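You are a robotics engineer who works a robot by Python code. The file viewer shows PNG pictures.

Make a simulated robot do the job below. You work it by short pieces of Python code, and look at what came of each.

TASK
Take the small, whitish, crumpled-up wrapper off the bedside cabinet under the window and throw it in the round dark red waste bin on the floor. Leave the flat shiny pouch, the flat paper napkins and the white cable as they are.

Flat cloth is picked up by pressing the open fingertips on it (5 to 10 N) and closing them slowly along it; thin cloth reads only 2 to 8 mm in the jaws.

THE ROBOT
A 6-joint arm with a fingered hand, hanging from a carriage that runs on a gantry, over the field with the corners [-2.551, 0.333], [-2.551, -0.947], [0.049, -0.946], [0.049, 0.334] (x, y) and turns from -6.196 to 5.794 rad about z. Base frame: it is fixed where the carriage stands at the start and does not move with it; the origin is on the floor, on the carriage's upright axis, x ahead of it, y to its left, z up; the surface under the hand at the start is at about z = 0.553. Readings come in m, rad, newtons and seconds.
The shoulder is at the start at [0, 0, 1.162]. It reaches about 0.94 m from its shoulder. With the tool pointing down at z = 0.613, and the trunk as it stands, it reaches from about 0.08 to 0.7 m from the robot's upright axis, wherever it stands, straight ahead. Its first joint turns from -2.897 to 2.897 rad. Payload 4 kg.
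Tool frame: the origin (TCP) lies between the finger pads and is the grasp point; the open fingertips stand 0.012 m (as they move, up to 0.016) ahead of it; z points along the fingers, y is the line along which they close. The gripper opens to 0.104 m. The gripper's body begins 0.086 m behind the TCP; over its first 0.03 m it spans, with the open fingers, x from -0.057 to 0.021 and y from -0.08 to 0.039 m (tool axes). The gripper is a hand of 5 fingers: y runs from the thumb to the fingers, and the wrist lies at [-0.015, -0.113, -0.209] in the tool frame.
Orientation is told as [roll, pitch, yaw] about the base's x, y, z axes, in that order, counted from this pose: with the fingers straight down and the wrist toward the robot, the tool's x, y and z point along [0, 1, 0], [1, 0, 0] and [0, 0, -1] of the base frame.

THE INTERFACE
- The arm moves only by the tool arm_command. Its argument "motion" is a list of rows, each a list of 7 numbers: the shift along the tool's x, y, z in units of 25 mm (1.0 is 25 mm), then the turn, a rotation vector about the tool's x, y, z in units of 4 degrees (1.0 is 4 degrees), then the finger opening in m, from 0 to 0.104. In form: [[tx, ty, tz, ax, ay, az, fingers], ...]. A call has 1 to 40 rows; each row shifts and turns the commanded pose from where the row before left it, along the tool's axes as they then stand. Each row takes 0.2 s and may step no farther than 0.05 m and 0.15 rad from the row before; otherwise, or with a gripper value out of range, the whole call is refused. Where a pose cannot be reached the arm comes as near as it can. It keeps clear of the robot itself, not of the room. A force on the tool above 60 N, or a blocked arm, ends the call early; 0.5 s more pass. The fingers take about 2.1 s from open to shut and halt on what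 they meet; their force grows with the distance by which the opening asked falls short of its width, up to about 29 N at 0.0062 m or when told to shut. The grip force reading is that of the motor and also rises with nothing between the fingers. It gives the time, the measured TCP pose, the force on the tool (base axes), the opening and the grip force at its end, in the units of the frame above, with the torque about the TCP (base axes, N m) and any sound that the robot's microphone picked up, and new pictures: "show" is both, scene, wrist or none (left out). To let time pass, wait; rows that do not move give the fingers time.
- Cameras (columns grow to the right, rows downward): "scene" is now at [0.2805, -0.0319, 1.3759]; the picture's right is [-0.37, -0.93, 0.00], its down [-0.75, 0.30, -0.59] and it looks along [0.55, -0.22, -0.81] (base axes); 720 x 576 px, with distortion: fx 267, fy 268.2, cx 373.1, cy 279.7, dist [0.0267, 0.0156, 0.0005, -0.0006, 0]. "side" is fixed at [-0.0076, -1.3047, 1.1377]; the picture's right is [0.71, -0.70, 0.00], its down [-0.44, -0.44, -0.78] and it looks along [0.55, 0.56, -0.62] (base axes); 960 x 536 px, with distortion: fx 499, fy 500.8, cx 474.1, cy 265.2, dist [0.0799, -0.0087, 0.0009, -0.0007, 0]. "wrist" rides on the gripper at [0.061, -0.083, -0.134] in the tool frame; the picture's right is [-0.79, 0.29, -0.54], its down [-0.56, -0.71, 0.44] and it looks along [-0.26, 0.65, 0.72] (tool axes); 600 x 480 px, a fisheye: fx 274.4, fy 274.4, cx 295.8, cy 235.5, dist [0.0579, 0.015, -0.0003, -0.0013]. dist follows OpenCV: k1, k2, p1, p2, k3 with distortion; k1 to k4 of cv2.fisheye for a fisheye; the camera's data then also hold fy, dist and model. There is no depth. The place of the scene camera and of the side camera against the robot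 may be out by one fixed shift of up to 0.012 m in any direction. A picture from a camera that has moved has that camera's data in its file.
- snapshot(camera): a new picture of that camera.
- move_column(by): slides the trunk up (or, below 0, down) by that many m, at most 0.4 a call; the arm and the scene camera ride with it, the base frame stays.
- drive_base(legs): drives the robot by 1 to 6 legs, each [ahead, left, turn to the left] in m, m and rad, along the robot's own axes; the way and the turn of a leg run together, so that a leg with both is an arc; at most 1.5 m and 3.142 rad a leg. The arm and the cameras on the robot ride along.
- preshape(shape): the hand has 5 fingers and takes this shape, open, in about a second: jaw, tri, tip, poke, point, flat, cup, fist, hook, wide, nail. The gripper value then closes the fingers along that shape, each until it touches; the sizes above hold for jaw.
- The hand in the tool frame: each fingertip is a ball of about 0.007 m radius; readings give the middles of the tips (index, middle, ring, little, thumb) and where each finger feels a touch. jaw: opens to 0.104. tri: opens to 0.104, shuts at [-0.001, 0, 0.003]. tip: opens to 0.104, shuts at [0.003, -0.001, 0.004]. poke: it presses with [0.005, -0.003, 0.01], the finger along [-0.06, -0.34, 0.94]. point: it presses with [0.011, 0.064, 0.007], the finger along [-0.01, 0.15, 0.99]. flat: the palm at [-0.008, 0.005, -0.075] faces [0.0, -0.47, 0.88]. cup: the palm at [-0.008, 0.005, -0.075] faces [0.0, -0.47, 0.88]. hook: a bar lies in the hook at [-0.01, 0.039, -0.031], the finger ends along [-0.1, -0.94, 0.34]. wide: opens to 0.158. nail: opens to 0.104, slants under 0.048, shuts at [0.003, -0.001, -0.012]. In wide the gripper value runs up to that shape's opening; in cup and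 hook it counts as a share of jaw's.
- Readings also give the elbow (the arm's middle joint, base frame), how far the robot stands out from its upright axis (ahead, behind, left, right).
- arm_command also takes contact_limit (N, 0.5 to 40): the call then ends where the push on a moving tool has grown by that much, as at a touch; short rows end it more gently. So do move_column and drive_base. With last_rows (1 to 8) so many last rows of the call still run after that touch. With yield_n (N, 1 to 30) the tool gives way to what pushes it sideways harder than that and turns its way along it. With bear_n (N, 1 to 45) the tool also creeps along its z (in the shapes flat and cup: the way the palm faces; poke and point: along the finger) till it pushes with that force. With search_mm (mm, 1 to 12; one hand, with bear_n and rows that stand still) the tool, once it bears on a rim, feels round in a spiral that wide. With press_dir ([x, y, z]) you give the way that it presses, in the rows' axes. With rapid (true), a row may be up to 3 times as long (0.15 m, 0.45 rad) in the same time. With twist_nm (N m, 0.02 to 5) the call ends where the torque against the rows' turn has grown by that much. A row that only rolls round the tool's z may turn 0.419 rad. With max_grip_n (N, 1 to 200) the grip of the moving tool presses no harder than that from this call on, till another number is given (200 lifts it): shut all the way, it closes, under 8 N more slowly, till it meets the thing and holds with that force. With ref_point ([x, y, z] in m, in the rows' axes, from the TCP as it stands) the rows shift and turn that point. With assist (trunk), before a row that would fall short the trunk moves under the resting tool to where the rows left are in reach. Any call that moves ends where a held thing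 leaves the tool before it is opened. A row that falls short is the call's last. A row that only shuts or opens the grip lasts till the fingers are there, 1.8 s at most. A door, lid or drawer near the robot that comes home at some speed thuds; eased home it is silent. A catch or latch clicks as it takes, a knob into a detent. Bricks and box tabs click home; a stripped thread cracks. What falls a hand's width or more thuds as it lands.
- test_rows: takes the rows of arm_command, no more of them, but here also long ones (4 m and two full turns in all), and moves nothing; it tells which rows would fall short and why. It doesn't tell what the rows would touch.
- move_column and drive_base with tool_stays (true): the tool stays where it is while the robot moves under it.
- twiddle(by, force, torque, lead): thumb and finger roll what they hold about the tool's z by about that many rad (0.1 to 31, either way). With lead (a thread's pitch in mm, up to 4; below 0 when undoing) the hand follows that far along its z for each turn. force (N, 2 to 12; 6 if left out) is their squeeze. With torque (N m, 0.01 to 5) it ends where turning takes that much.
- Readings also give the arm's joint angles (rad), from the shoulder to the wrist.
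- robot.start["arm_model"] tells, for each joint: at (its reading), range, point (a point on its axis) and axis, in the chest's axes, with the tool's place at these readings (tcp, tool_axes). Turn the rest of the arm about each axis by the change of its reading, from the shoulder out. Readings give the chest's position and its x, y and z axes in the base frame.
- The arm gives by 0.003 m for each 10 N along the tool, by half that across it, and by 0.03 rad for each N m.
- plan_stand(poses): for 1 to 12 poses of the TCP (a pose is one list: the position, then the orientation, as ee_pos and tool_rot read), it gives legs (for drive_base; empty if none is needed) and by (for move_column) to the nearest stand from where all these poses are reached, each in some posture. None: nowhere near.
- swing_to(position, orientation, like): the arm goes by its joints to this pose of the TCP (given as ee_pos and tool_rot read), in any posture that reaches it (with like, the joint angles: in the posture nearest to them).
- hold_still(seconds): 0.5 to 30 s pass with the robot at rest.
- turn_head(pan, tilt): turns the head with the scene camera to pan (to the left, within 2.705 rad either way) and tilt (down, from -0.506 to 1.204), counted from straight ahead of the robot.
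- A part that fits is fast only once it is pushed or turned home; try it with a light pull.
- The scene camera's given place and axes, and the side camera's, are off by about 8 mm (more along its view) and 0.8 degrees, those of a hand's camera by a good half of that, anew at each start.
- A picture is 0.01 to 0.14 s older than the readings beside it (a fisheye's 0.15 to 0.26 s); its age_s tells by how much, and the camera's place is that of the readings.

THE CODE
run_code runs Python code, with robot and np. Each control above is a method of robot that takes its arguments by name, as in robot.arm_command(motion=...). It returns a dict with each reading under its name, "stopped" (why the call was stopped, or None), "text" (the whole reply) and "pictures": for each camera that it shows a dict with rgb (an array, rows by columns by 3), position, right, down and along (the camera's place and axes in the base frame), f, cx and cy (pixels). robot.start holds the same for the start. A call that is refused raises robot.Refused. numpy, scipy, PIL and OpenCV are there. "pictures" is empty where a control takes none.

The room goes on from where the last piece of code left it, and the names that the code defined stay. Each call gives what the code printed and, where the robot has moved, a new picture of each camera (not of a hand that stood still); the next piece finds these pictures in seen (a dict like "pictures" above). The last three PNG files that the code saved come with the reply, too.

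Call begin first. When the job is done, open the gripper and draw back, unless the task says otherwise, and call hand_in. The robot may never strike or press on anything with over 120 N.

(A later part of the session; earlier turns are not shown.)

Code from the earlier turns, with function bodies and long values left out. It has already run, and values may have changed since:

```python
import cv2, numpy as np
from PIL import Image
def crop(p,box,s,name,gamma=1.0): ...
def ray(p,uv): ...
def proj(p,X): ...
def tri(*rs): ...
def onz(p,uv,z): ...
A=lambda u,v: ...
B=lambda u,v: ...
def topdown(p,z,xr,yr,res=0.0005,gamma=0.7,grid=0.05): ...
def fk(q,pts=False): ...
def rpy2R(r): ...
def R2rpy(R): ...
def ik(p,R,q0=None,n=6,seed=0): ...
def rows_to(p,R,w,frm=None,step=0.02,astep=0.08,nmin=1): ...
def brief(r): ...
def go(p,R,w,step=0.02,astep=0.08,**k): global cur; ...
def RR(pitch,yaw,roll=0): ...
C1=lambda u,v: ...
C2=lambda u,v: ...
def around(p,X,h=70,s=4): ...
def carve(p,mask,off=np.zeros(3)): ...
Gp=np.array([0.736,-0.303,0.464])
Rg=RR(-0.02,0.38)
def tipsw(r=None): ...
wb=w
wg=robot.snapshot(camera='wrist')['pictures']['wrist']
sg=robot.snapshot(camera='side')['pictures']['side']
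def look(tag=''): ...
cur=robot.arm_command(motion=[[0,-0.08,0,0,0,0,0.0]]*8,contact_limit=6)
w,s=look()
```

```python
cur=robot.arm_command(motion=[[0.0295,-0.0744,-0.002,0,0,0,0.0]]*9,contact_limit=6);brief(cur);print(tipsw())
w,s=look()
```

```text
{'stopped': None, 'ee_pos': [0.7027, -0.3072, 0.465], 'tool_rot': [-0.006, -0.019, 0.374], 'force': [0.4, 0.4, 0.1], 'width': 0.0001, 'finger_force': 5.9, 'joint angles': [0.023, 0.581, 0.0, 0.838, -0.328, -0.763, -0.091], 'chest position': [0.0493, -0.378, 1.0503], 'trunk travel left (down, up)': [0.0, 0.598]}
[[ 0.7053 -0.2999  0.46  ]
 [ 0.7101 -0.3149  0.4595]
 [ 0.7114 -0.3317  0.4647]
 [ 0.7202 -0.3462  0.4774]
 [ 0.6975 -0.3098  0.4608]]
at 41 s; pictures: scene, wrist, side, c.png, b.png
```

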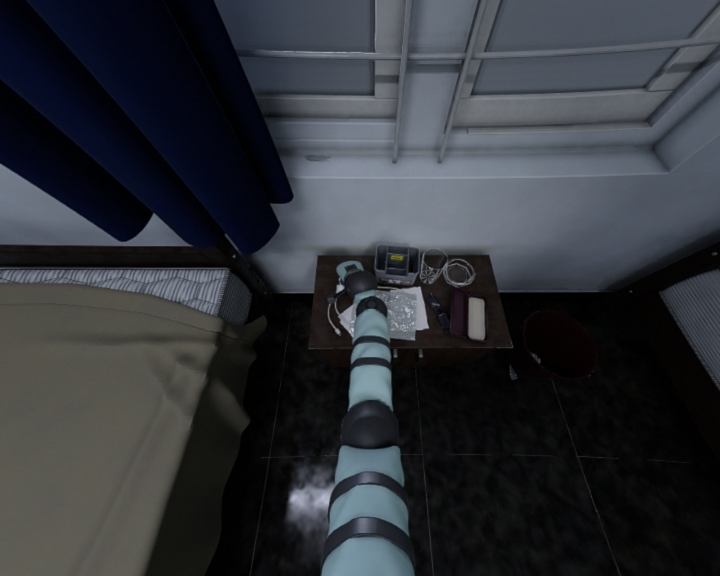

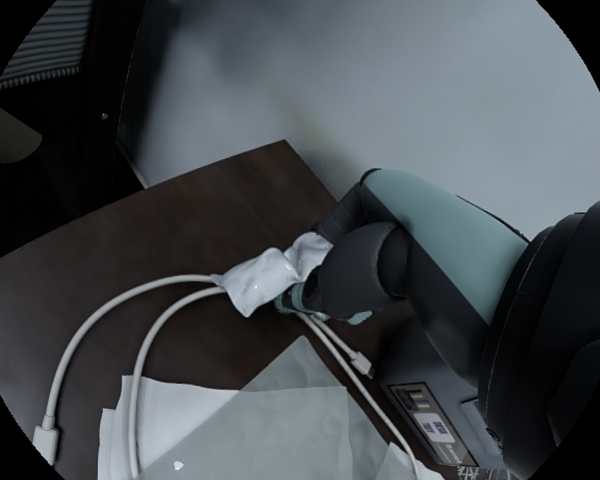

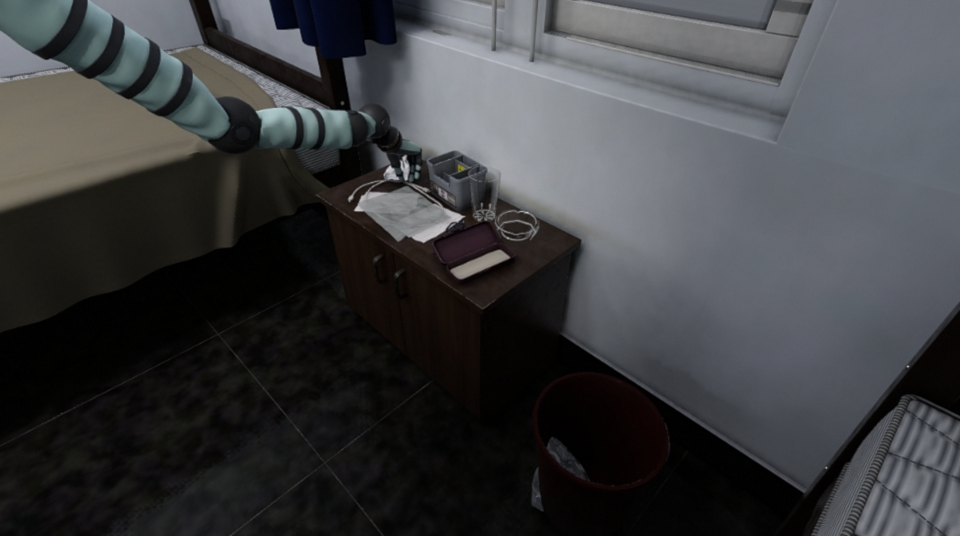

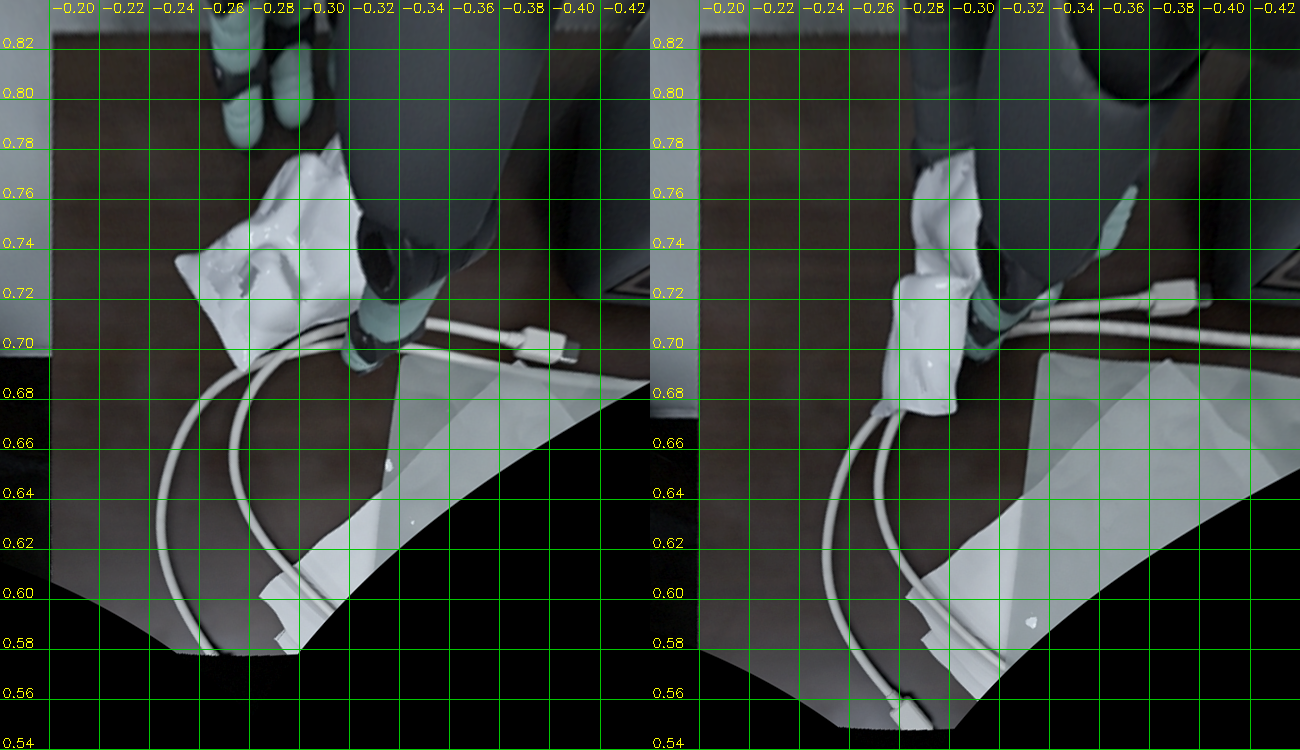

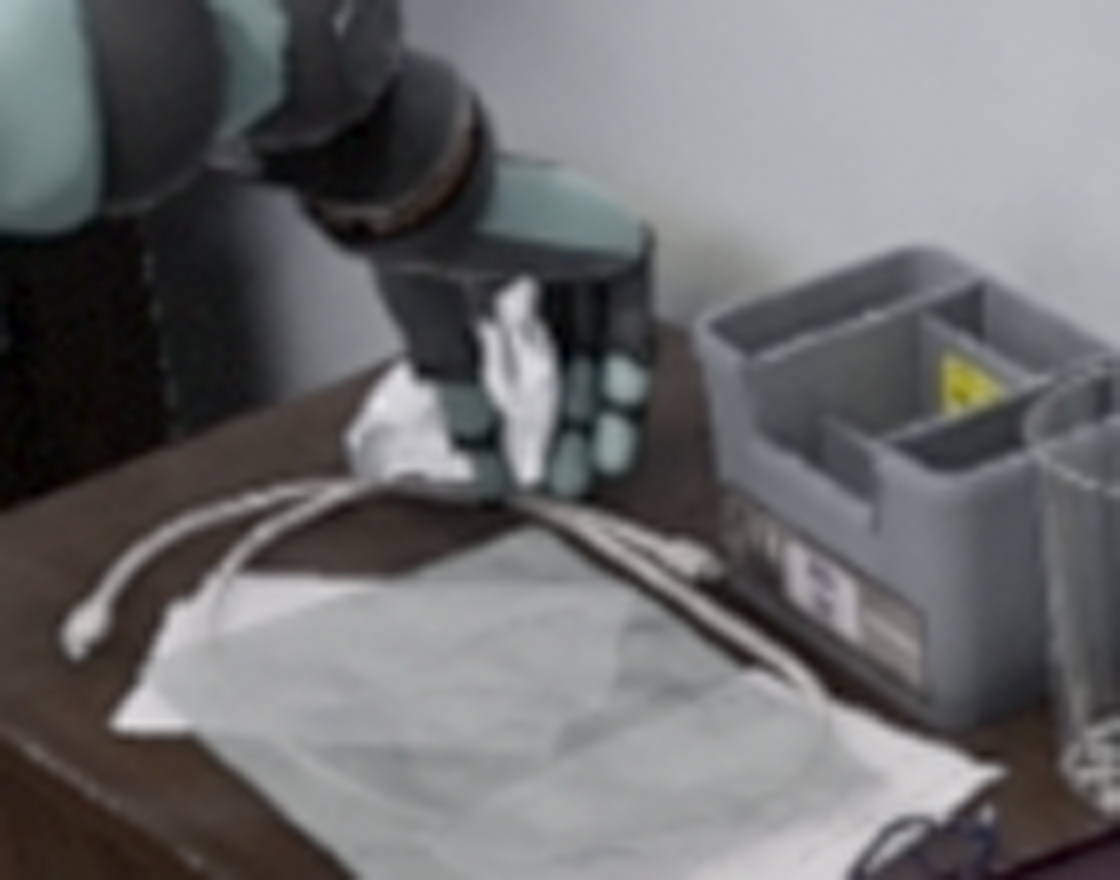

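```python
w_pre,s_pre=w,s
cur=robot.arm_command(motion=[[0,0,-0.1,0,0,0,0.0]]*6,contact_limit=6);brief(cur);print(tipsw())
w,s=look()
crop(w,(170,200,400,410),4.5,'a.png',0.7)
```

```text
{'stopped': None, 'ee_pos': [0.7018, -0.3081, 0.4786], 'tool_rot': [-0.009, -0.019, 0.379], 'force': [-0.9, -0.2, -0.4], 'width': 0.0001, 'finger_force': 5.5, 'joint angles': [0.024, 0.567, 0.0, 0.909, -0.349, -0.817, -0.065], 'chest position': [0.0493, -0.3781, 1.0503], 'trunk travel left (down, up)': [0.0, 0.598]}
[[ 0.7044 -0.3008  0.4735]
 [ 0.7093 -0.3157  0.4732]
 [ 0.7106 -0.3326  0.4784]
 [ 0.7195 -0.347   0.4911]
 [ 0.6966 -0.3108  0.4744]]
at 44 s; pictures: scene, wrist, side, c.png, b.png, a.png
```

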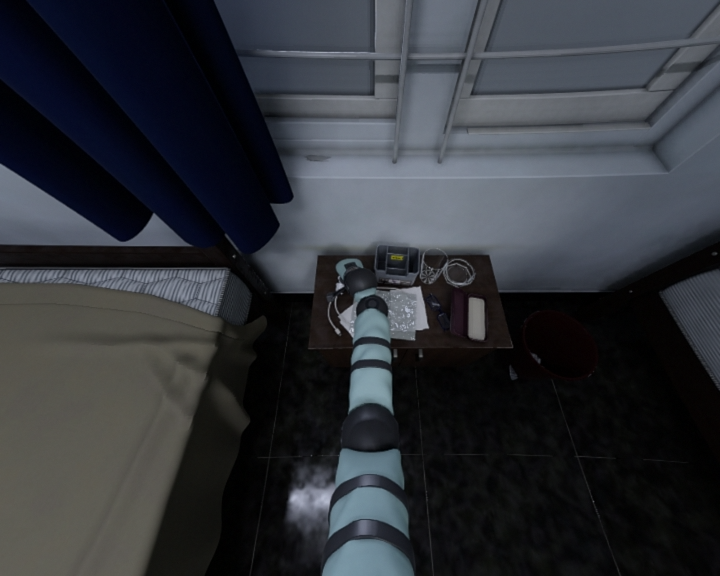

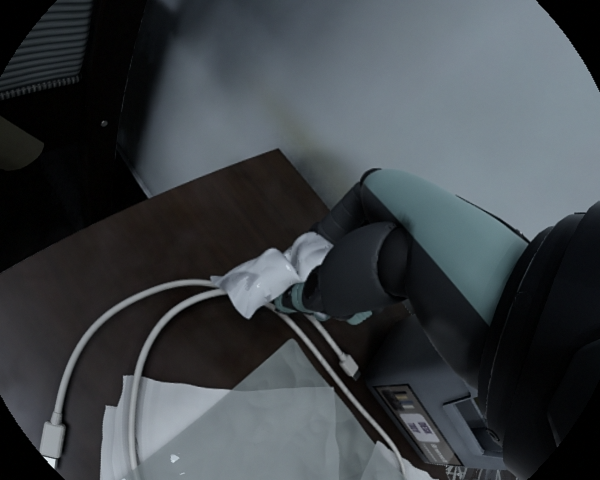

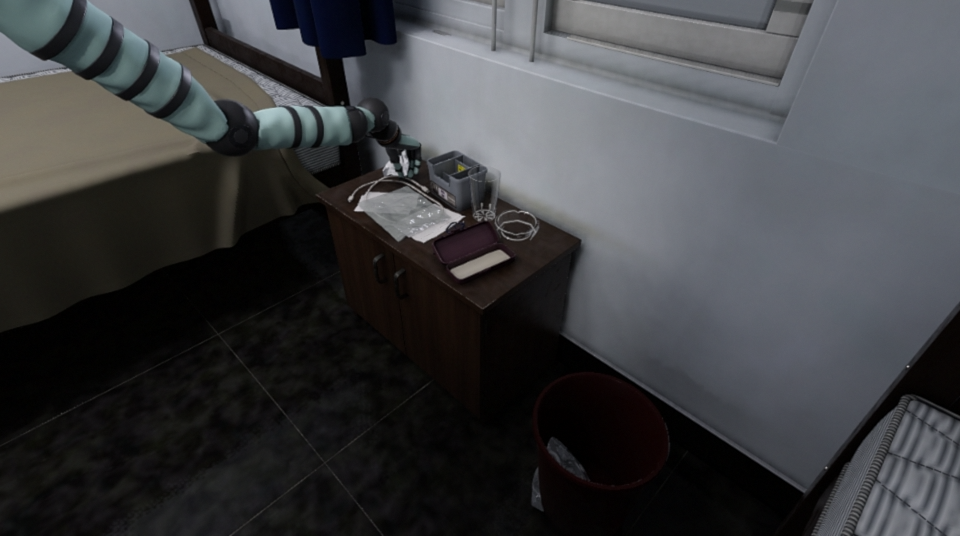

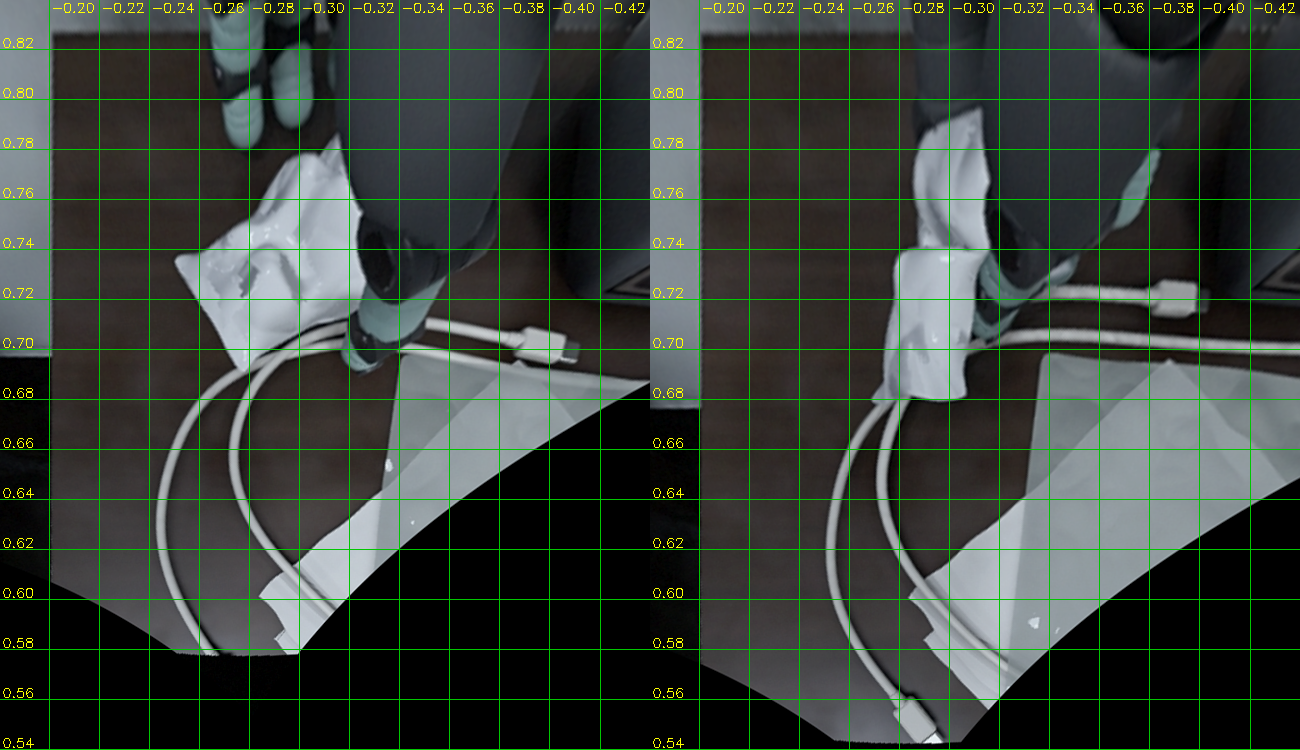

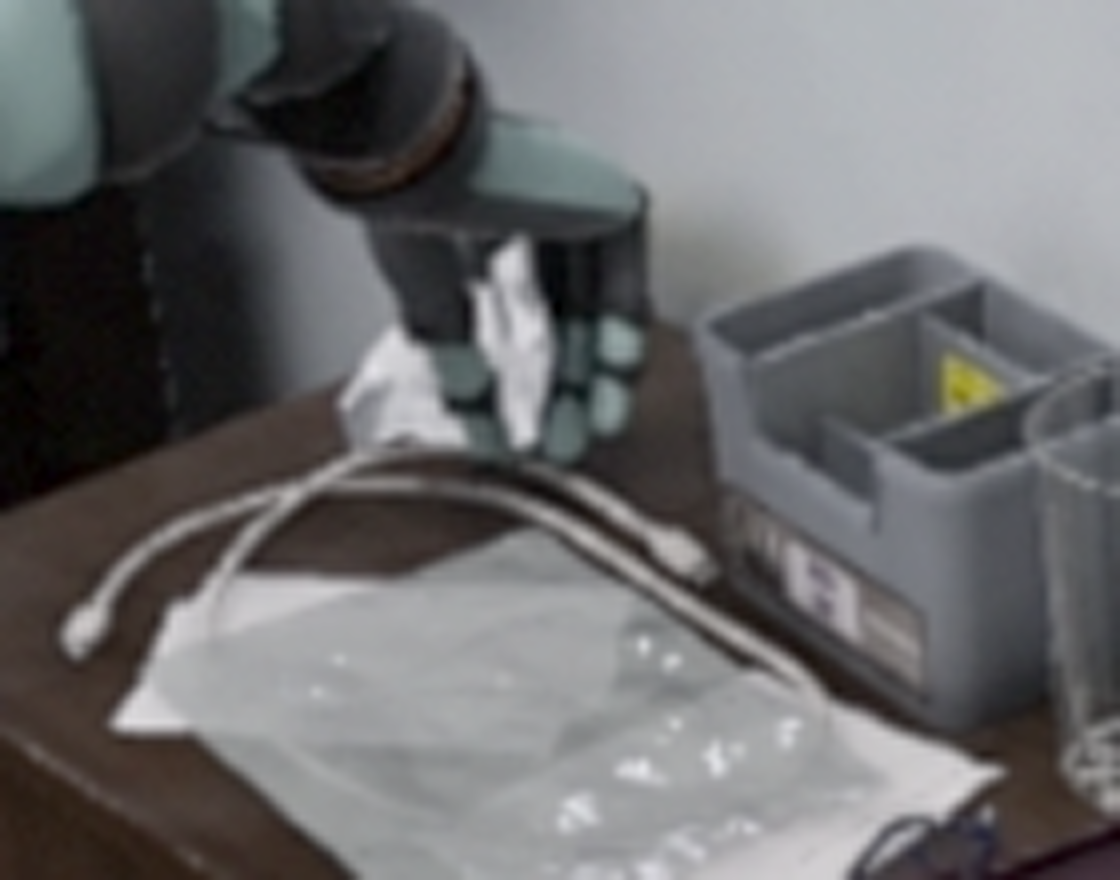

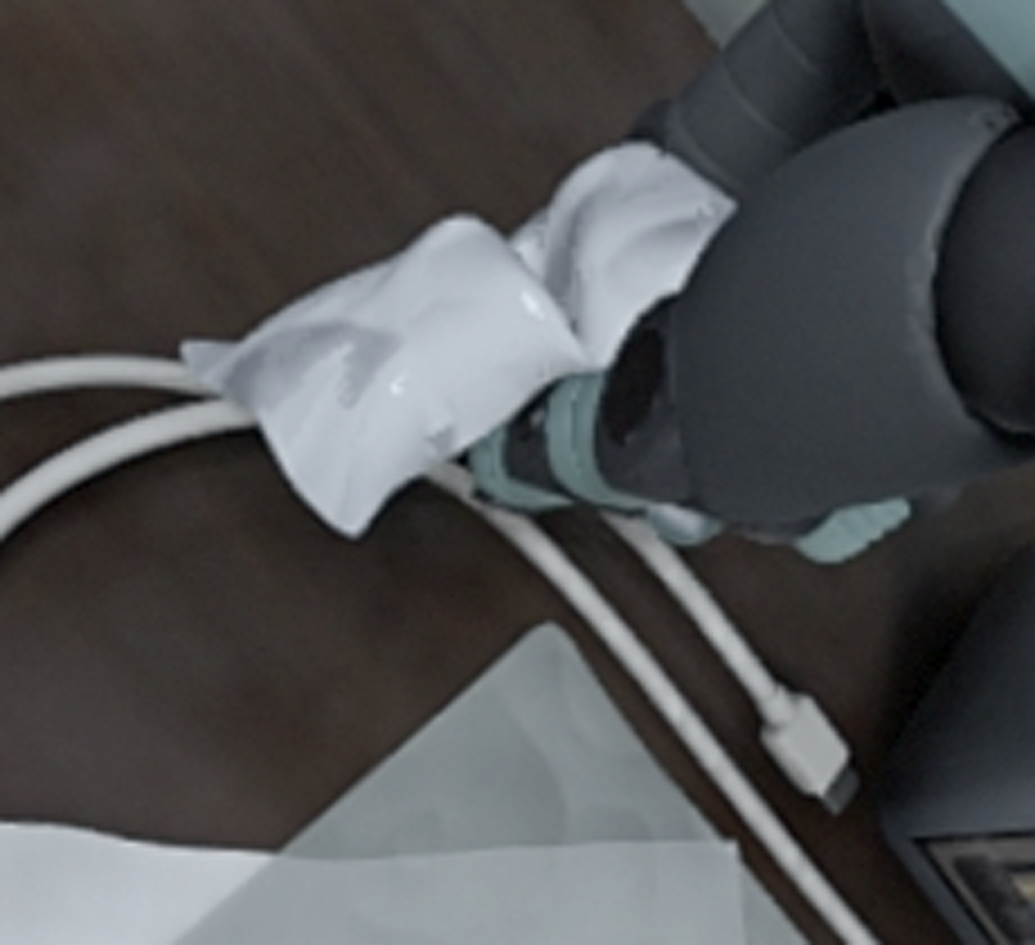

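```python
cur=robot.arm_command(motion=[[0,0,0.1,0,0,0,0.0]]*3,contact_limit=4);brief(cur)
cur=robot.arm_command(motion=[[0,0,0,0,0,0,0.006],[0,0,0,0,0,0,0.012],[0,0,0,0,0,0,0.012],[0,0,0,0,0,0,0.012]]);print(cur['text']);print(tipsw())
w,s=look()
crop(w,(170,200,400,410),4.5,'a.png',0.7)
```

```text
{'stopped': None, 'ee_pos': [0.7022, -0.3093, 0.4711], 'tool_rot': [-0.009, -0.019, 0.379], 'force': [-0.5, 0.5, -0.1], 'width': 0.0001, 'finger_force': 6.2, 'joint angles': [0.026, 0.572, 0.0, 0.876, -0.34, -0.791, -0.079], 'chest position': [0.0493, -0.3781, 1.0503], 'trunk travel left (down, up)': [0.0, 0.598]}
time_s: 46.4
ee_pos: [0.7023, -0.3091, 0.4712]
tool_rot: [-0.009, -0.021, 0.379]
force: [0.2, 0.5, -0.4]
mean force: [0.08, 0.0, 0.06]
torque: [0.0, -0.01, -0.01]
width: 0.0119
finger_force: 0.2
shape: jaw
fingertips: [[0.007, 0.0134, 0.0037], [-0.0097, 0.0129, 0.0041], [-0.0276, 0.0133, -0.0003], [-0.0456, 0.0145, -0.0123], [0.0006, -0.0139, 0.0032]]
joint angles: [0.026, 0.572, 0.0, 0.876, -0.34, -0.791, -0.079]
elbow: [0.2843, -0.3829, 0.7563]
joints allow a turn about the tool's z of: [1.047, -0.349]
trunk travel left (down, up): [0.0, 0.598]
robot x, y, heading: [0.0482, -0.3839, 0.002]
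stands out: [0.71, 0.094, 0.106, 0.094]
chest position: [0.0493, -0.3781, 1.0503]
chest axes: [[1.0, 0.0025, 0.0], [-0.0025, 1.0, 0.0], [0.0, 0.0, 1.0]]
head pan, tilt: [-0.002, 1.1]
[[ 0.7122 -0.2976  0.4677]
 [ 0.718  -0.3133  0.4675]
 [ 0.7249 -0.3298  0.472 ]
 [ 0.7324 -0.3461  0.4842]
 [ 0.6892 -0.3137  0.4677]]
at 47 s; pictures: scene, wrist, side, c.png, b.png, a.png
```

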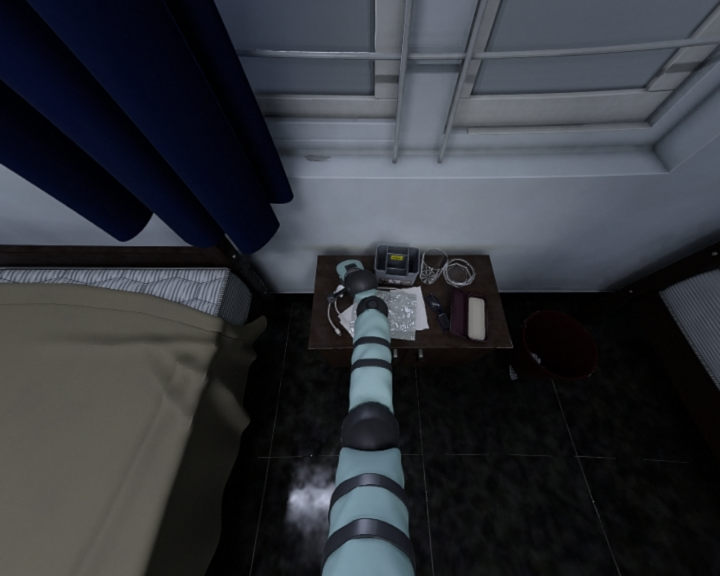

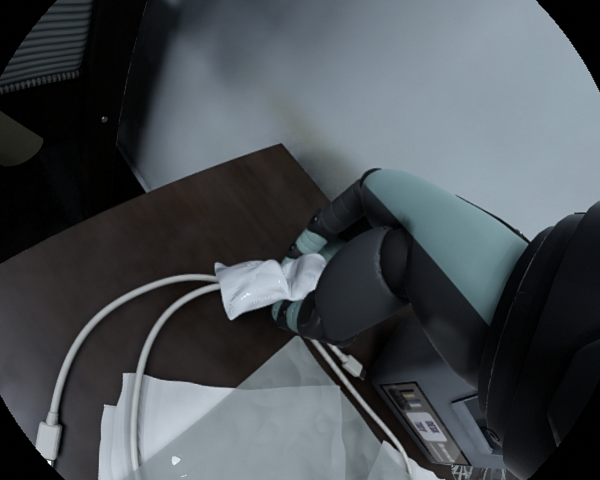

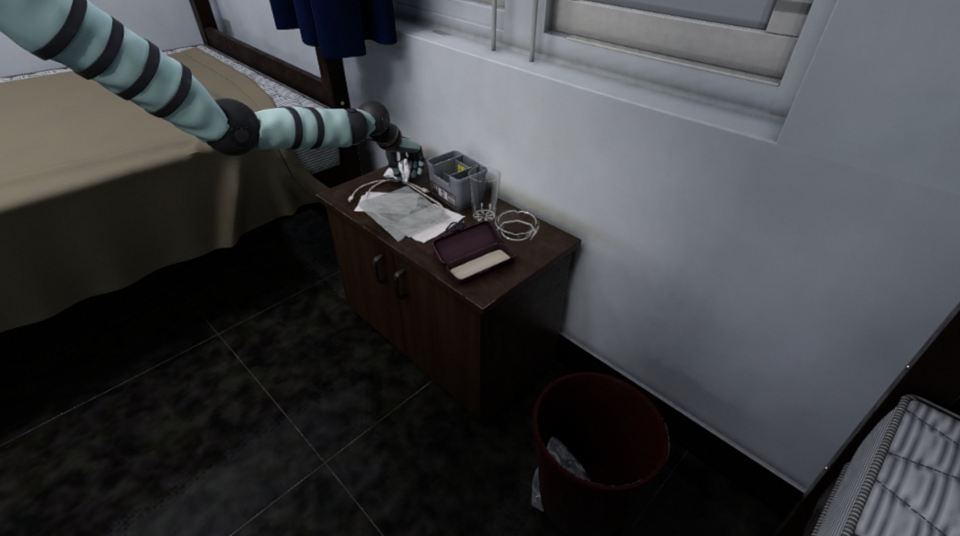

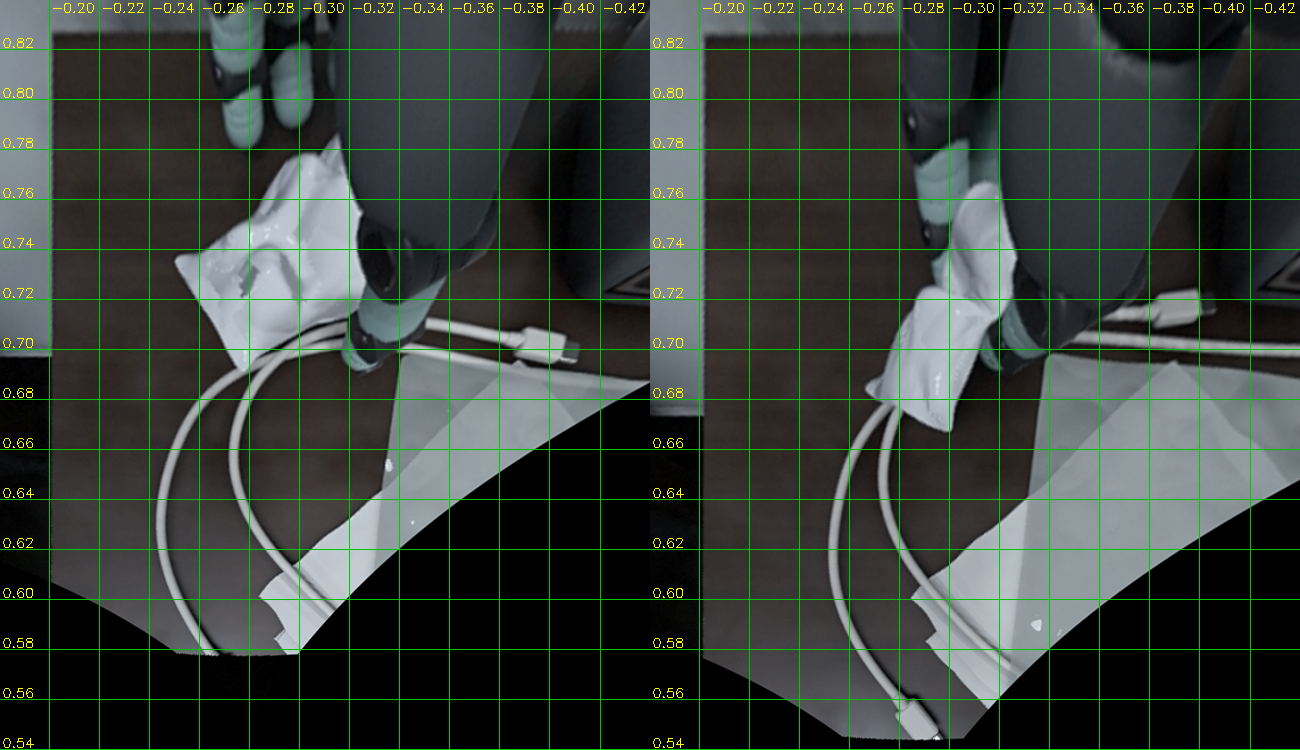

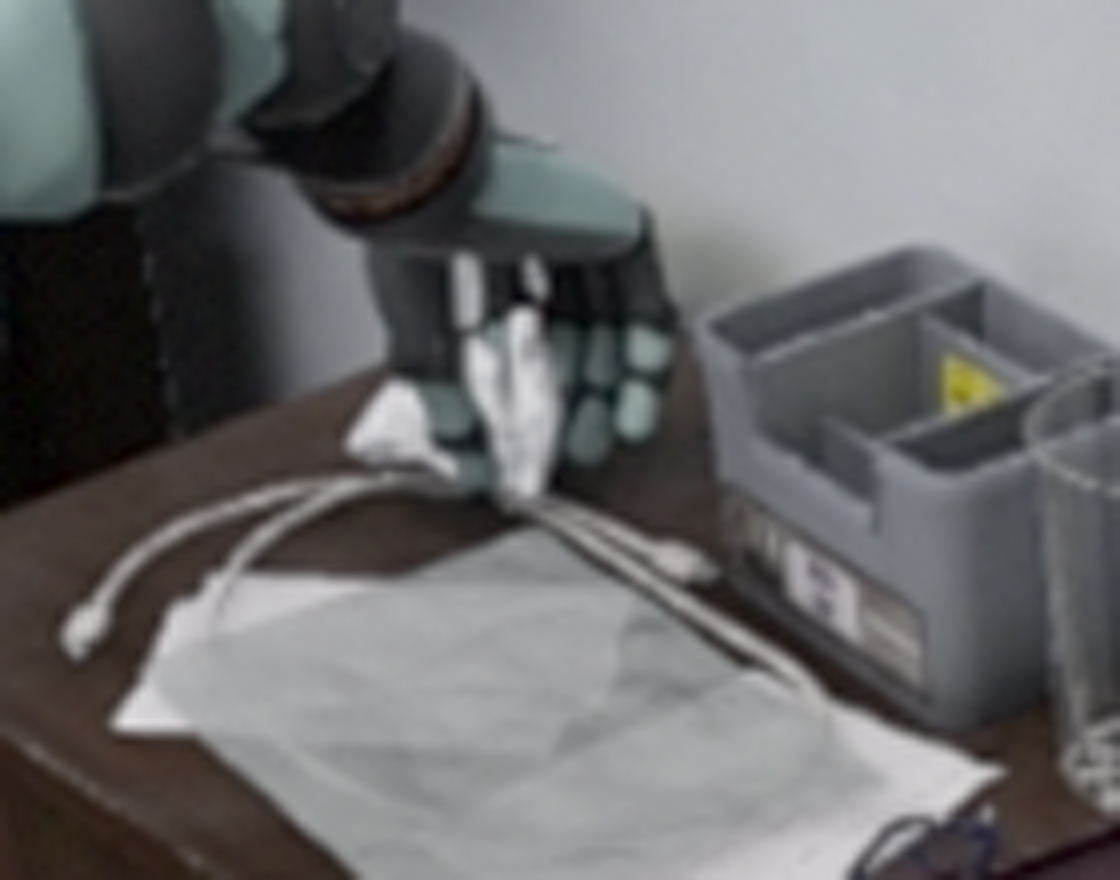

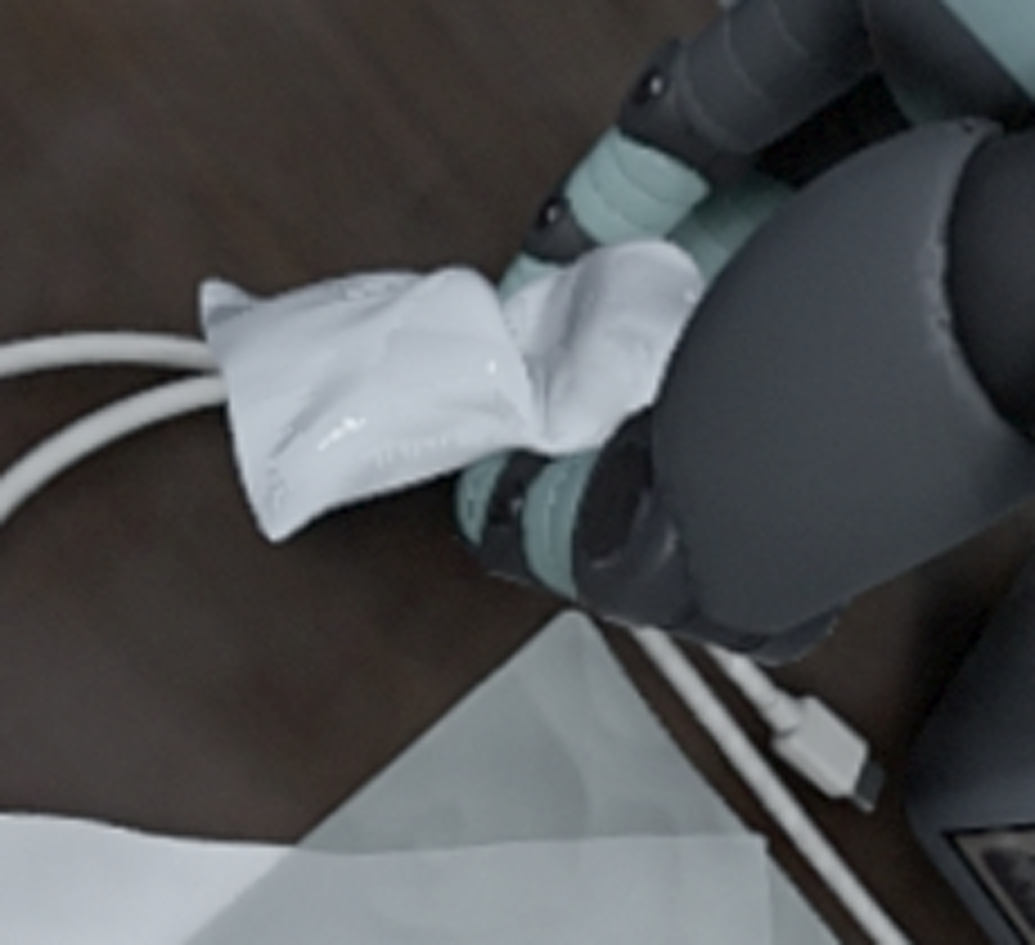

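```python
cur=robot.arm_command(motion=[[0,0,-0.08,0,0,0,0.012]]*3);brief(cur)
cur=robot.arm_command(motion=[[0,0,0,0,0,0,0.0]]*6,max_grip_n=7);print(cur['text'])
cur=robot.hold_still(seconds=0.8);brief(cur)
cur=robot.arm_command(motion=[[0,0,-0.12,0,0,0,0.0]]*7,contact_limit=6);print(cur['text']);print(tipsw())
w,s=look()
crop(w,(170,200,400,410),4.5,'a.png',0.7)
```

```text
{'stopped': None, 'ee_pos': [0.7033, -0.3081, 0.4771], 'tool_rot': [-0.009, -0.021, 0.379], 'force': [0.2, 0.3, 0.4], 'width': 0.0119, 'finger_force': 0.0, 'joint angles': [0.026, 0.569, 0.0, 0.901, -0.347, -0.808, -0.068], 'chest position': [0.0494, -0.3781, 1.0503], 'trunk travel left (down, up)': [0.0, 0.598]}
time_s: 49.6
ee_pos: [0.7031, -0.3081, 0.4768]
tool_rot: [-0.009, -0.021, 0.379]
force: [0.0, -0.1, 0.0]
mean force: [0.0, 0.07, -0.03]
torque: [0.02, -0.01, 0.01]
width: 0.0
finger_force: 6.8
shape: jaw
fingertips: [[0.006, 0.0037, 0.0042], [-0.0109, 0.0043, 0.0047], [-0.0262, -0.0007, -0.0001], [-0.0426, 0.0017, -0.0112], [-0.0008, -0.0083, 0.0048]]
joint angles: [0.026, 0.569, 0.0, 0.899, -0.347, -0.808, -0.068]
elbow: [0.2819, -0.3837, 0.7549]
joints allow a turn about the tool's z of: [1.047, -0.349]
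trunk travel left (down, up): [0.0, 0.598]
robot x, y, heading: [0.0482, -0.3839, 0.002]
stands out: [0.7, 0.094, 0.106, 0.094]
chest position: [0.0494, -0.3781, 1.0503]
chest axes: [[1.0, 0.0025, 0.0], [-0.0025, 1.0, 0.0], [0.0, 0.0, 1.0]]
head pan, tilt: [-0.002, 1.1]
{'stopped': None, 'ee_pos': [0.7031, -0.308, 0.4768], 'tool_rot': [-0.009, -0.021, 0.379], 'force': [0.2, 0.1, -0.1], 'width': 0.0, 'finger_force': 7.0, 'joint angles': [0.026, 0.569, 0.0, 0.899, -0.347, -0.808, -0.068], 'chest position': [0.0493, -0.3781, 1.0503], 'trunk travel left (down, up)': [0.0, 0.598]}
time_s: 52.2
ee_pos: [0.7027, -0.3085, 0.4974]
tool_rot: [-0.008, -0.02, 0.376]
force: [0.3, 0.4, 0.2]
torque: [0.03, 0.03, 0.03]
width: 0.0
finger_force: 7.0
shape: jaw
fingertips: [[0.006, 0.0037, 0.0042], [-0.0109, 0.0043, 0.0047], [-0.0262, -0.0007, -0.0001], [-0.0426, 0.0017, -0.0112], [-0.0008, -0.0083, 0.0048]]
joint angles: [0.031, 0.557, 0.0, 0.988, -0.382, -0.88, -0.028]
elbow: [0.2789, -0.3866, 0.7523]
joints allow a turn about the tool's z of: [1.222, -0.524]
trunk travel left (down, up): [0.0, 0.598]
robot x, y, heading: [0.0482, -0.3839, 0.002]
stands out: [0.7, 0.094, 0.106, 0.094]
chest position: [0.0493, -0.3781, 1.0503]
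chest axes: [[1.0, 0.0025, 0.0], [-0.0025, 1.0, 0.0], [0.0, 0.0, 1.0]]
head pan, tilt: [-0.002, 1.1]
[[ 0.704  -0.3016  0.4932]
 [ 0.7108 -0.3171  0.4929]
 [ 0.7117 -0.3331  0.4977]
 [ 0.7197 -0.3475  0.509 ]
 [ 0.6954 -0.3123  0.4924]]
at 53 s; pictures: scene, wrist, side, c.png, b.png, a.png
```

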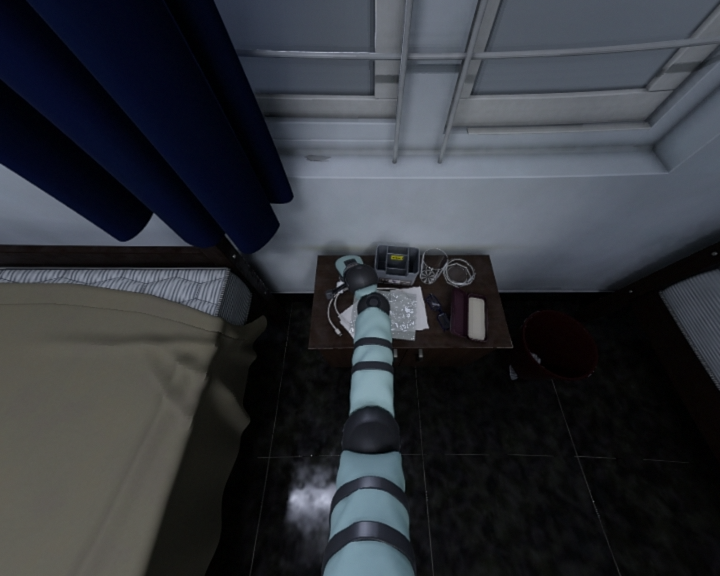

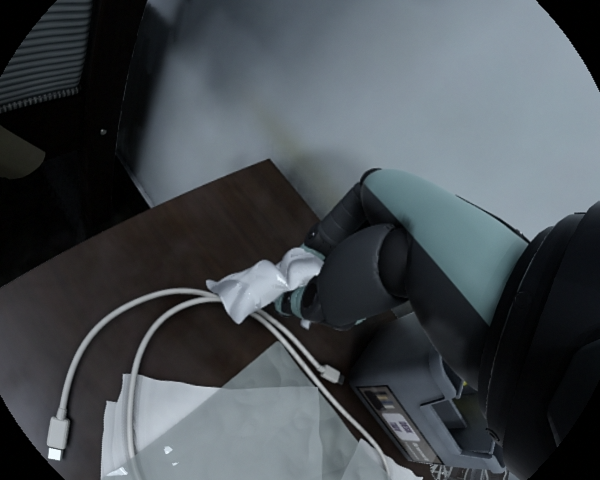

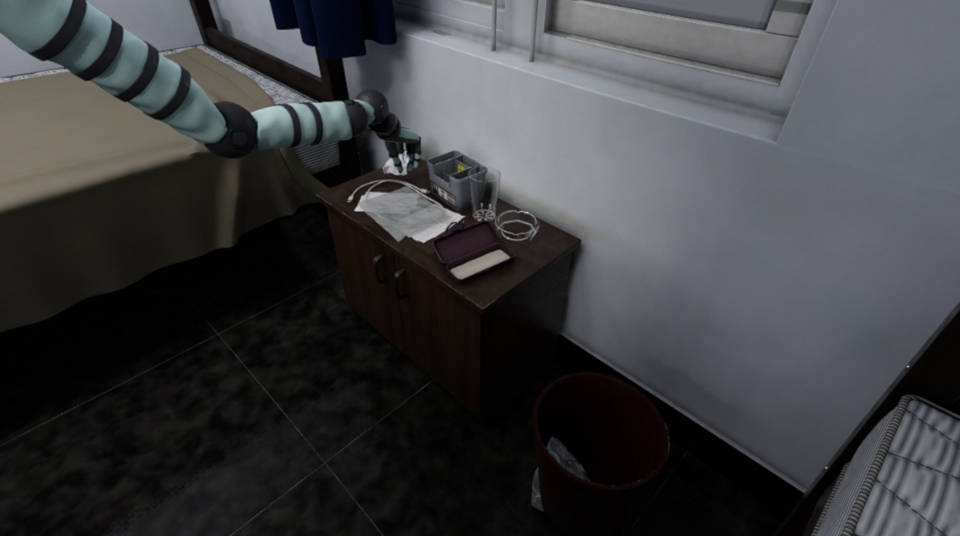

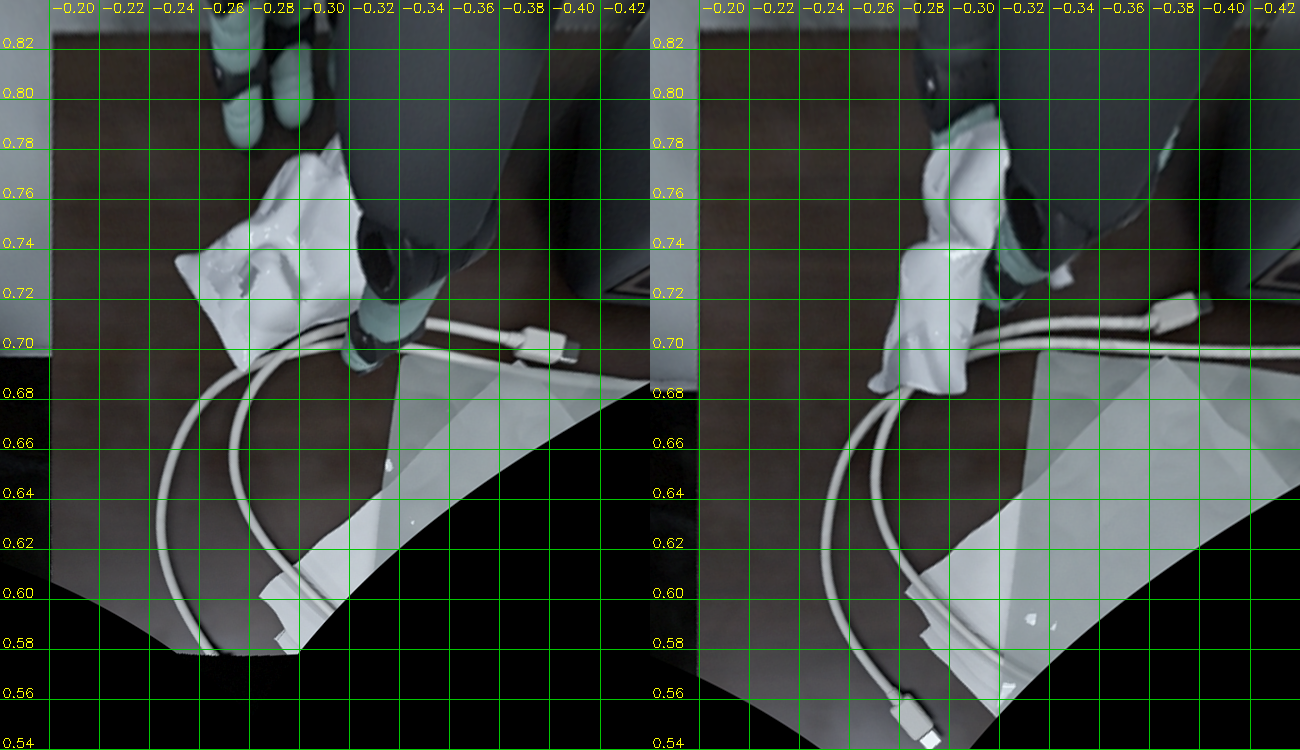

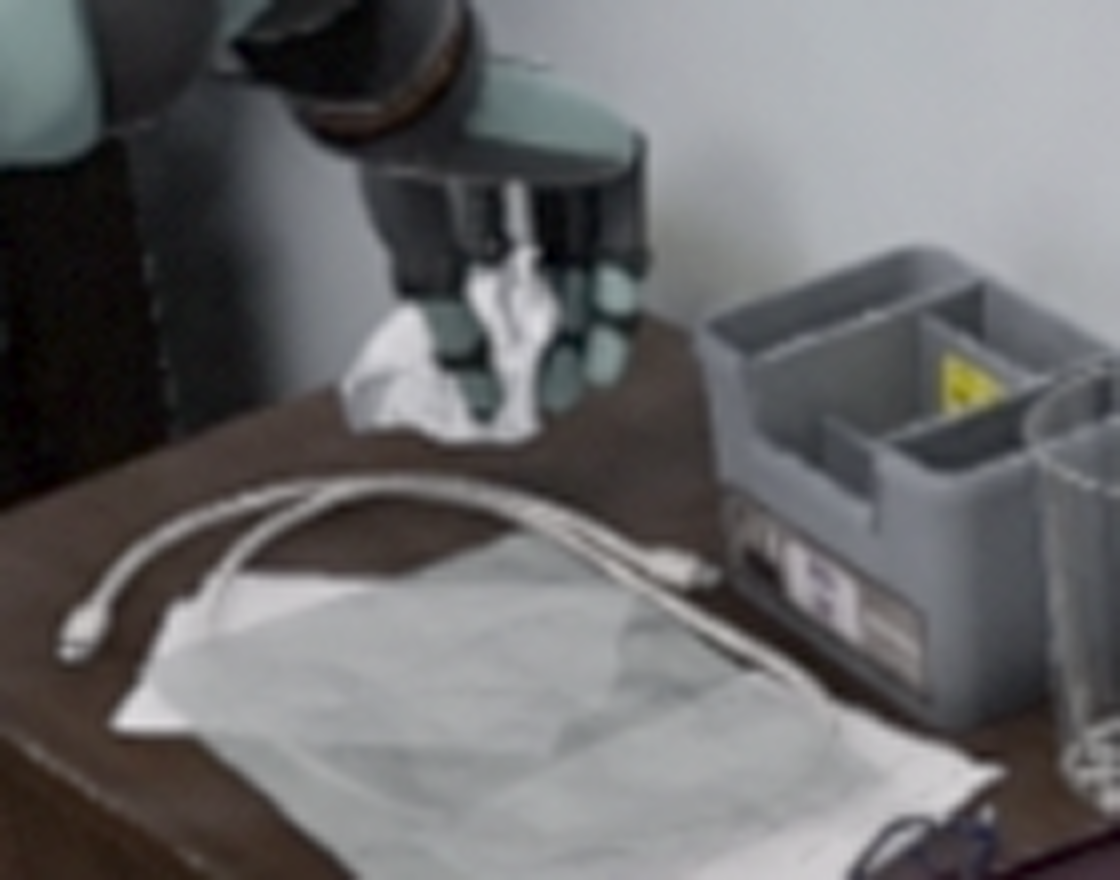

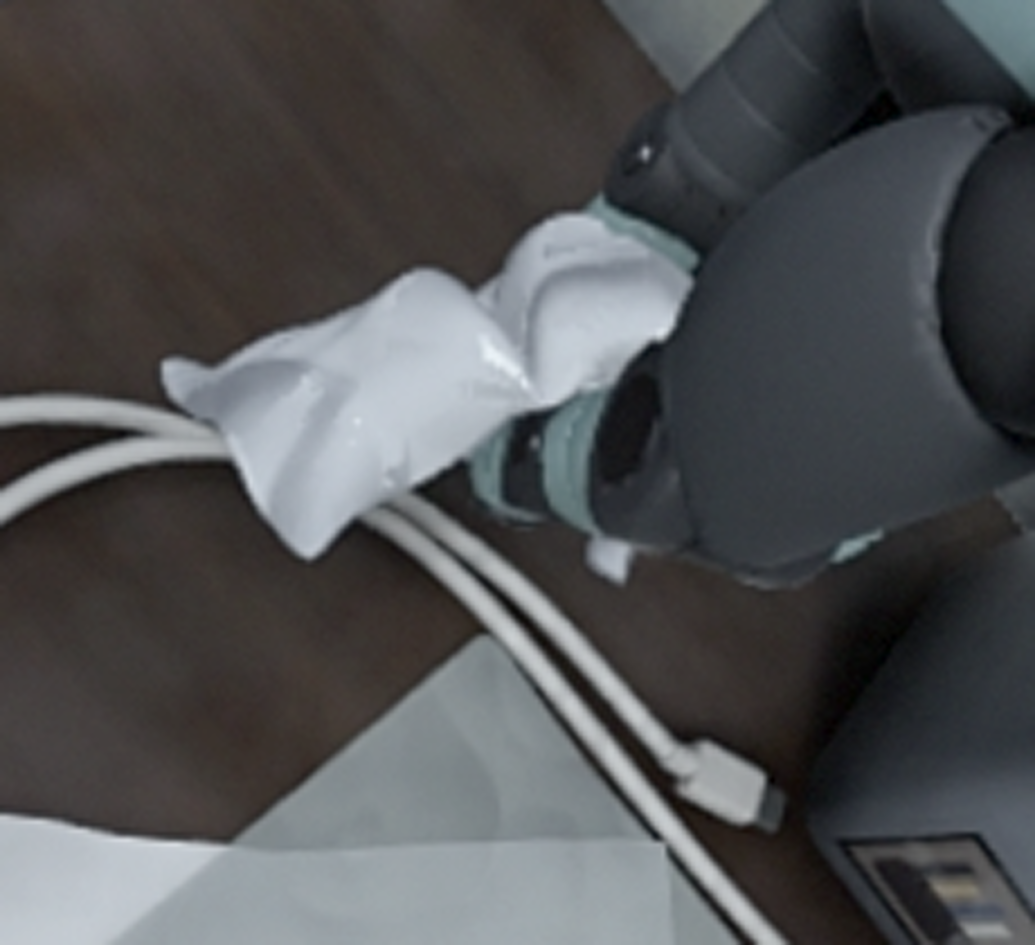

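```python
go([0.695,-0.308,0.60],RR(-0.02,0.38),0.0,step=0.012)
go([0.58,-0.38,0.65],RR(0,0),0.0,step=0.015,astep=0.05)
robot.hold_still(seconds=0.5)
wv=robot.snapshot(camera='wrist')['pictures']['wrist']
Image.fromarray(wv['rgb']).save('a.png')
cur=robot.drive_base(legs=[[0.0,-0.555,0]]);brief(cur);print(cur['robot x, y, heading'])
```

```text
{'stopped': None, 'ee_pos': [0.6933, -0.309, 0.6007], 'tool_rot': [-0.008, -0.02, 0.377], 'force': [0.3, 0.1, -0.4], 'width': 0.0, 'finger_force': 7.0, 'joint angles': [0.07, 0.569, 0.0, 1.302, -0.703, -1.159, 0.298], 'chest position': [0.0494, -0.3781, 1.0503], 'trunk travel left (down, up)': [0.0, 0.598]}
{'stopped': None, 'ee_pos': [0.6031, -0.365, 0.6411], 'tool_rot': [-0.004, -0.005, 0.08], 'force': [0.0, 0.3, 0.2], 'width': 0.0, 'finger_force': 6.8, 'joint angles': [0.204, 0.476, 0.0, 1.71, -1.48, -1.403, 1.25], 'chest position': [0.0494, -0.378, 1.0503], 'trunk travel left (down, up)': [0.0, 0.598]}
{'stopped': None, 'ee_pos': [0.6035, -0.922, 0.6406], 'tool_rot': [-0.004, -0.004, 0.069], 'force': [-0.1, -0.1, 0.6], 'width': 0.0, 'finger_force': 6.6, 'joint angles': [0.202, 0.475, 0.0, 1.712, -1.471, -1.41, 1.25], 'chest position': [0.0493, -0.9321, 1.05], 'trunk travel left (down, up)': [0.0, 0.598]}
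[0.0456, -0.9323, -0.001]
at 61 s; pictures: scene, wrist, side, a.png
```

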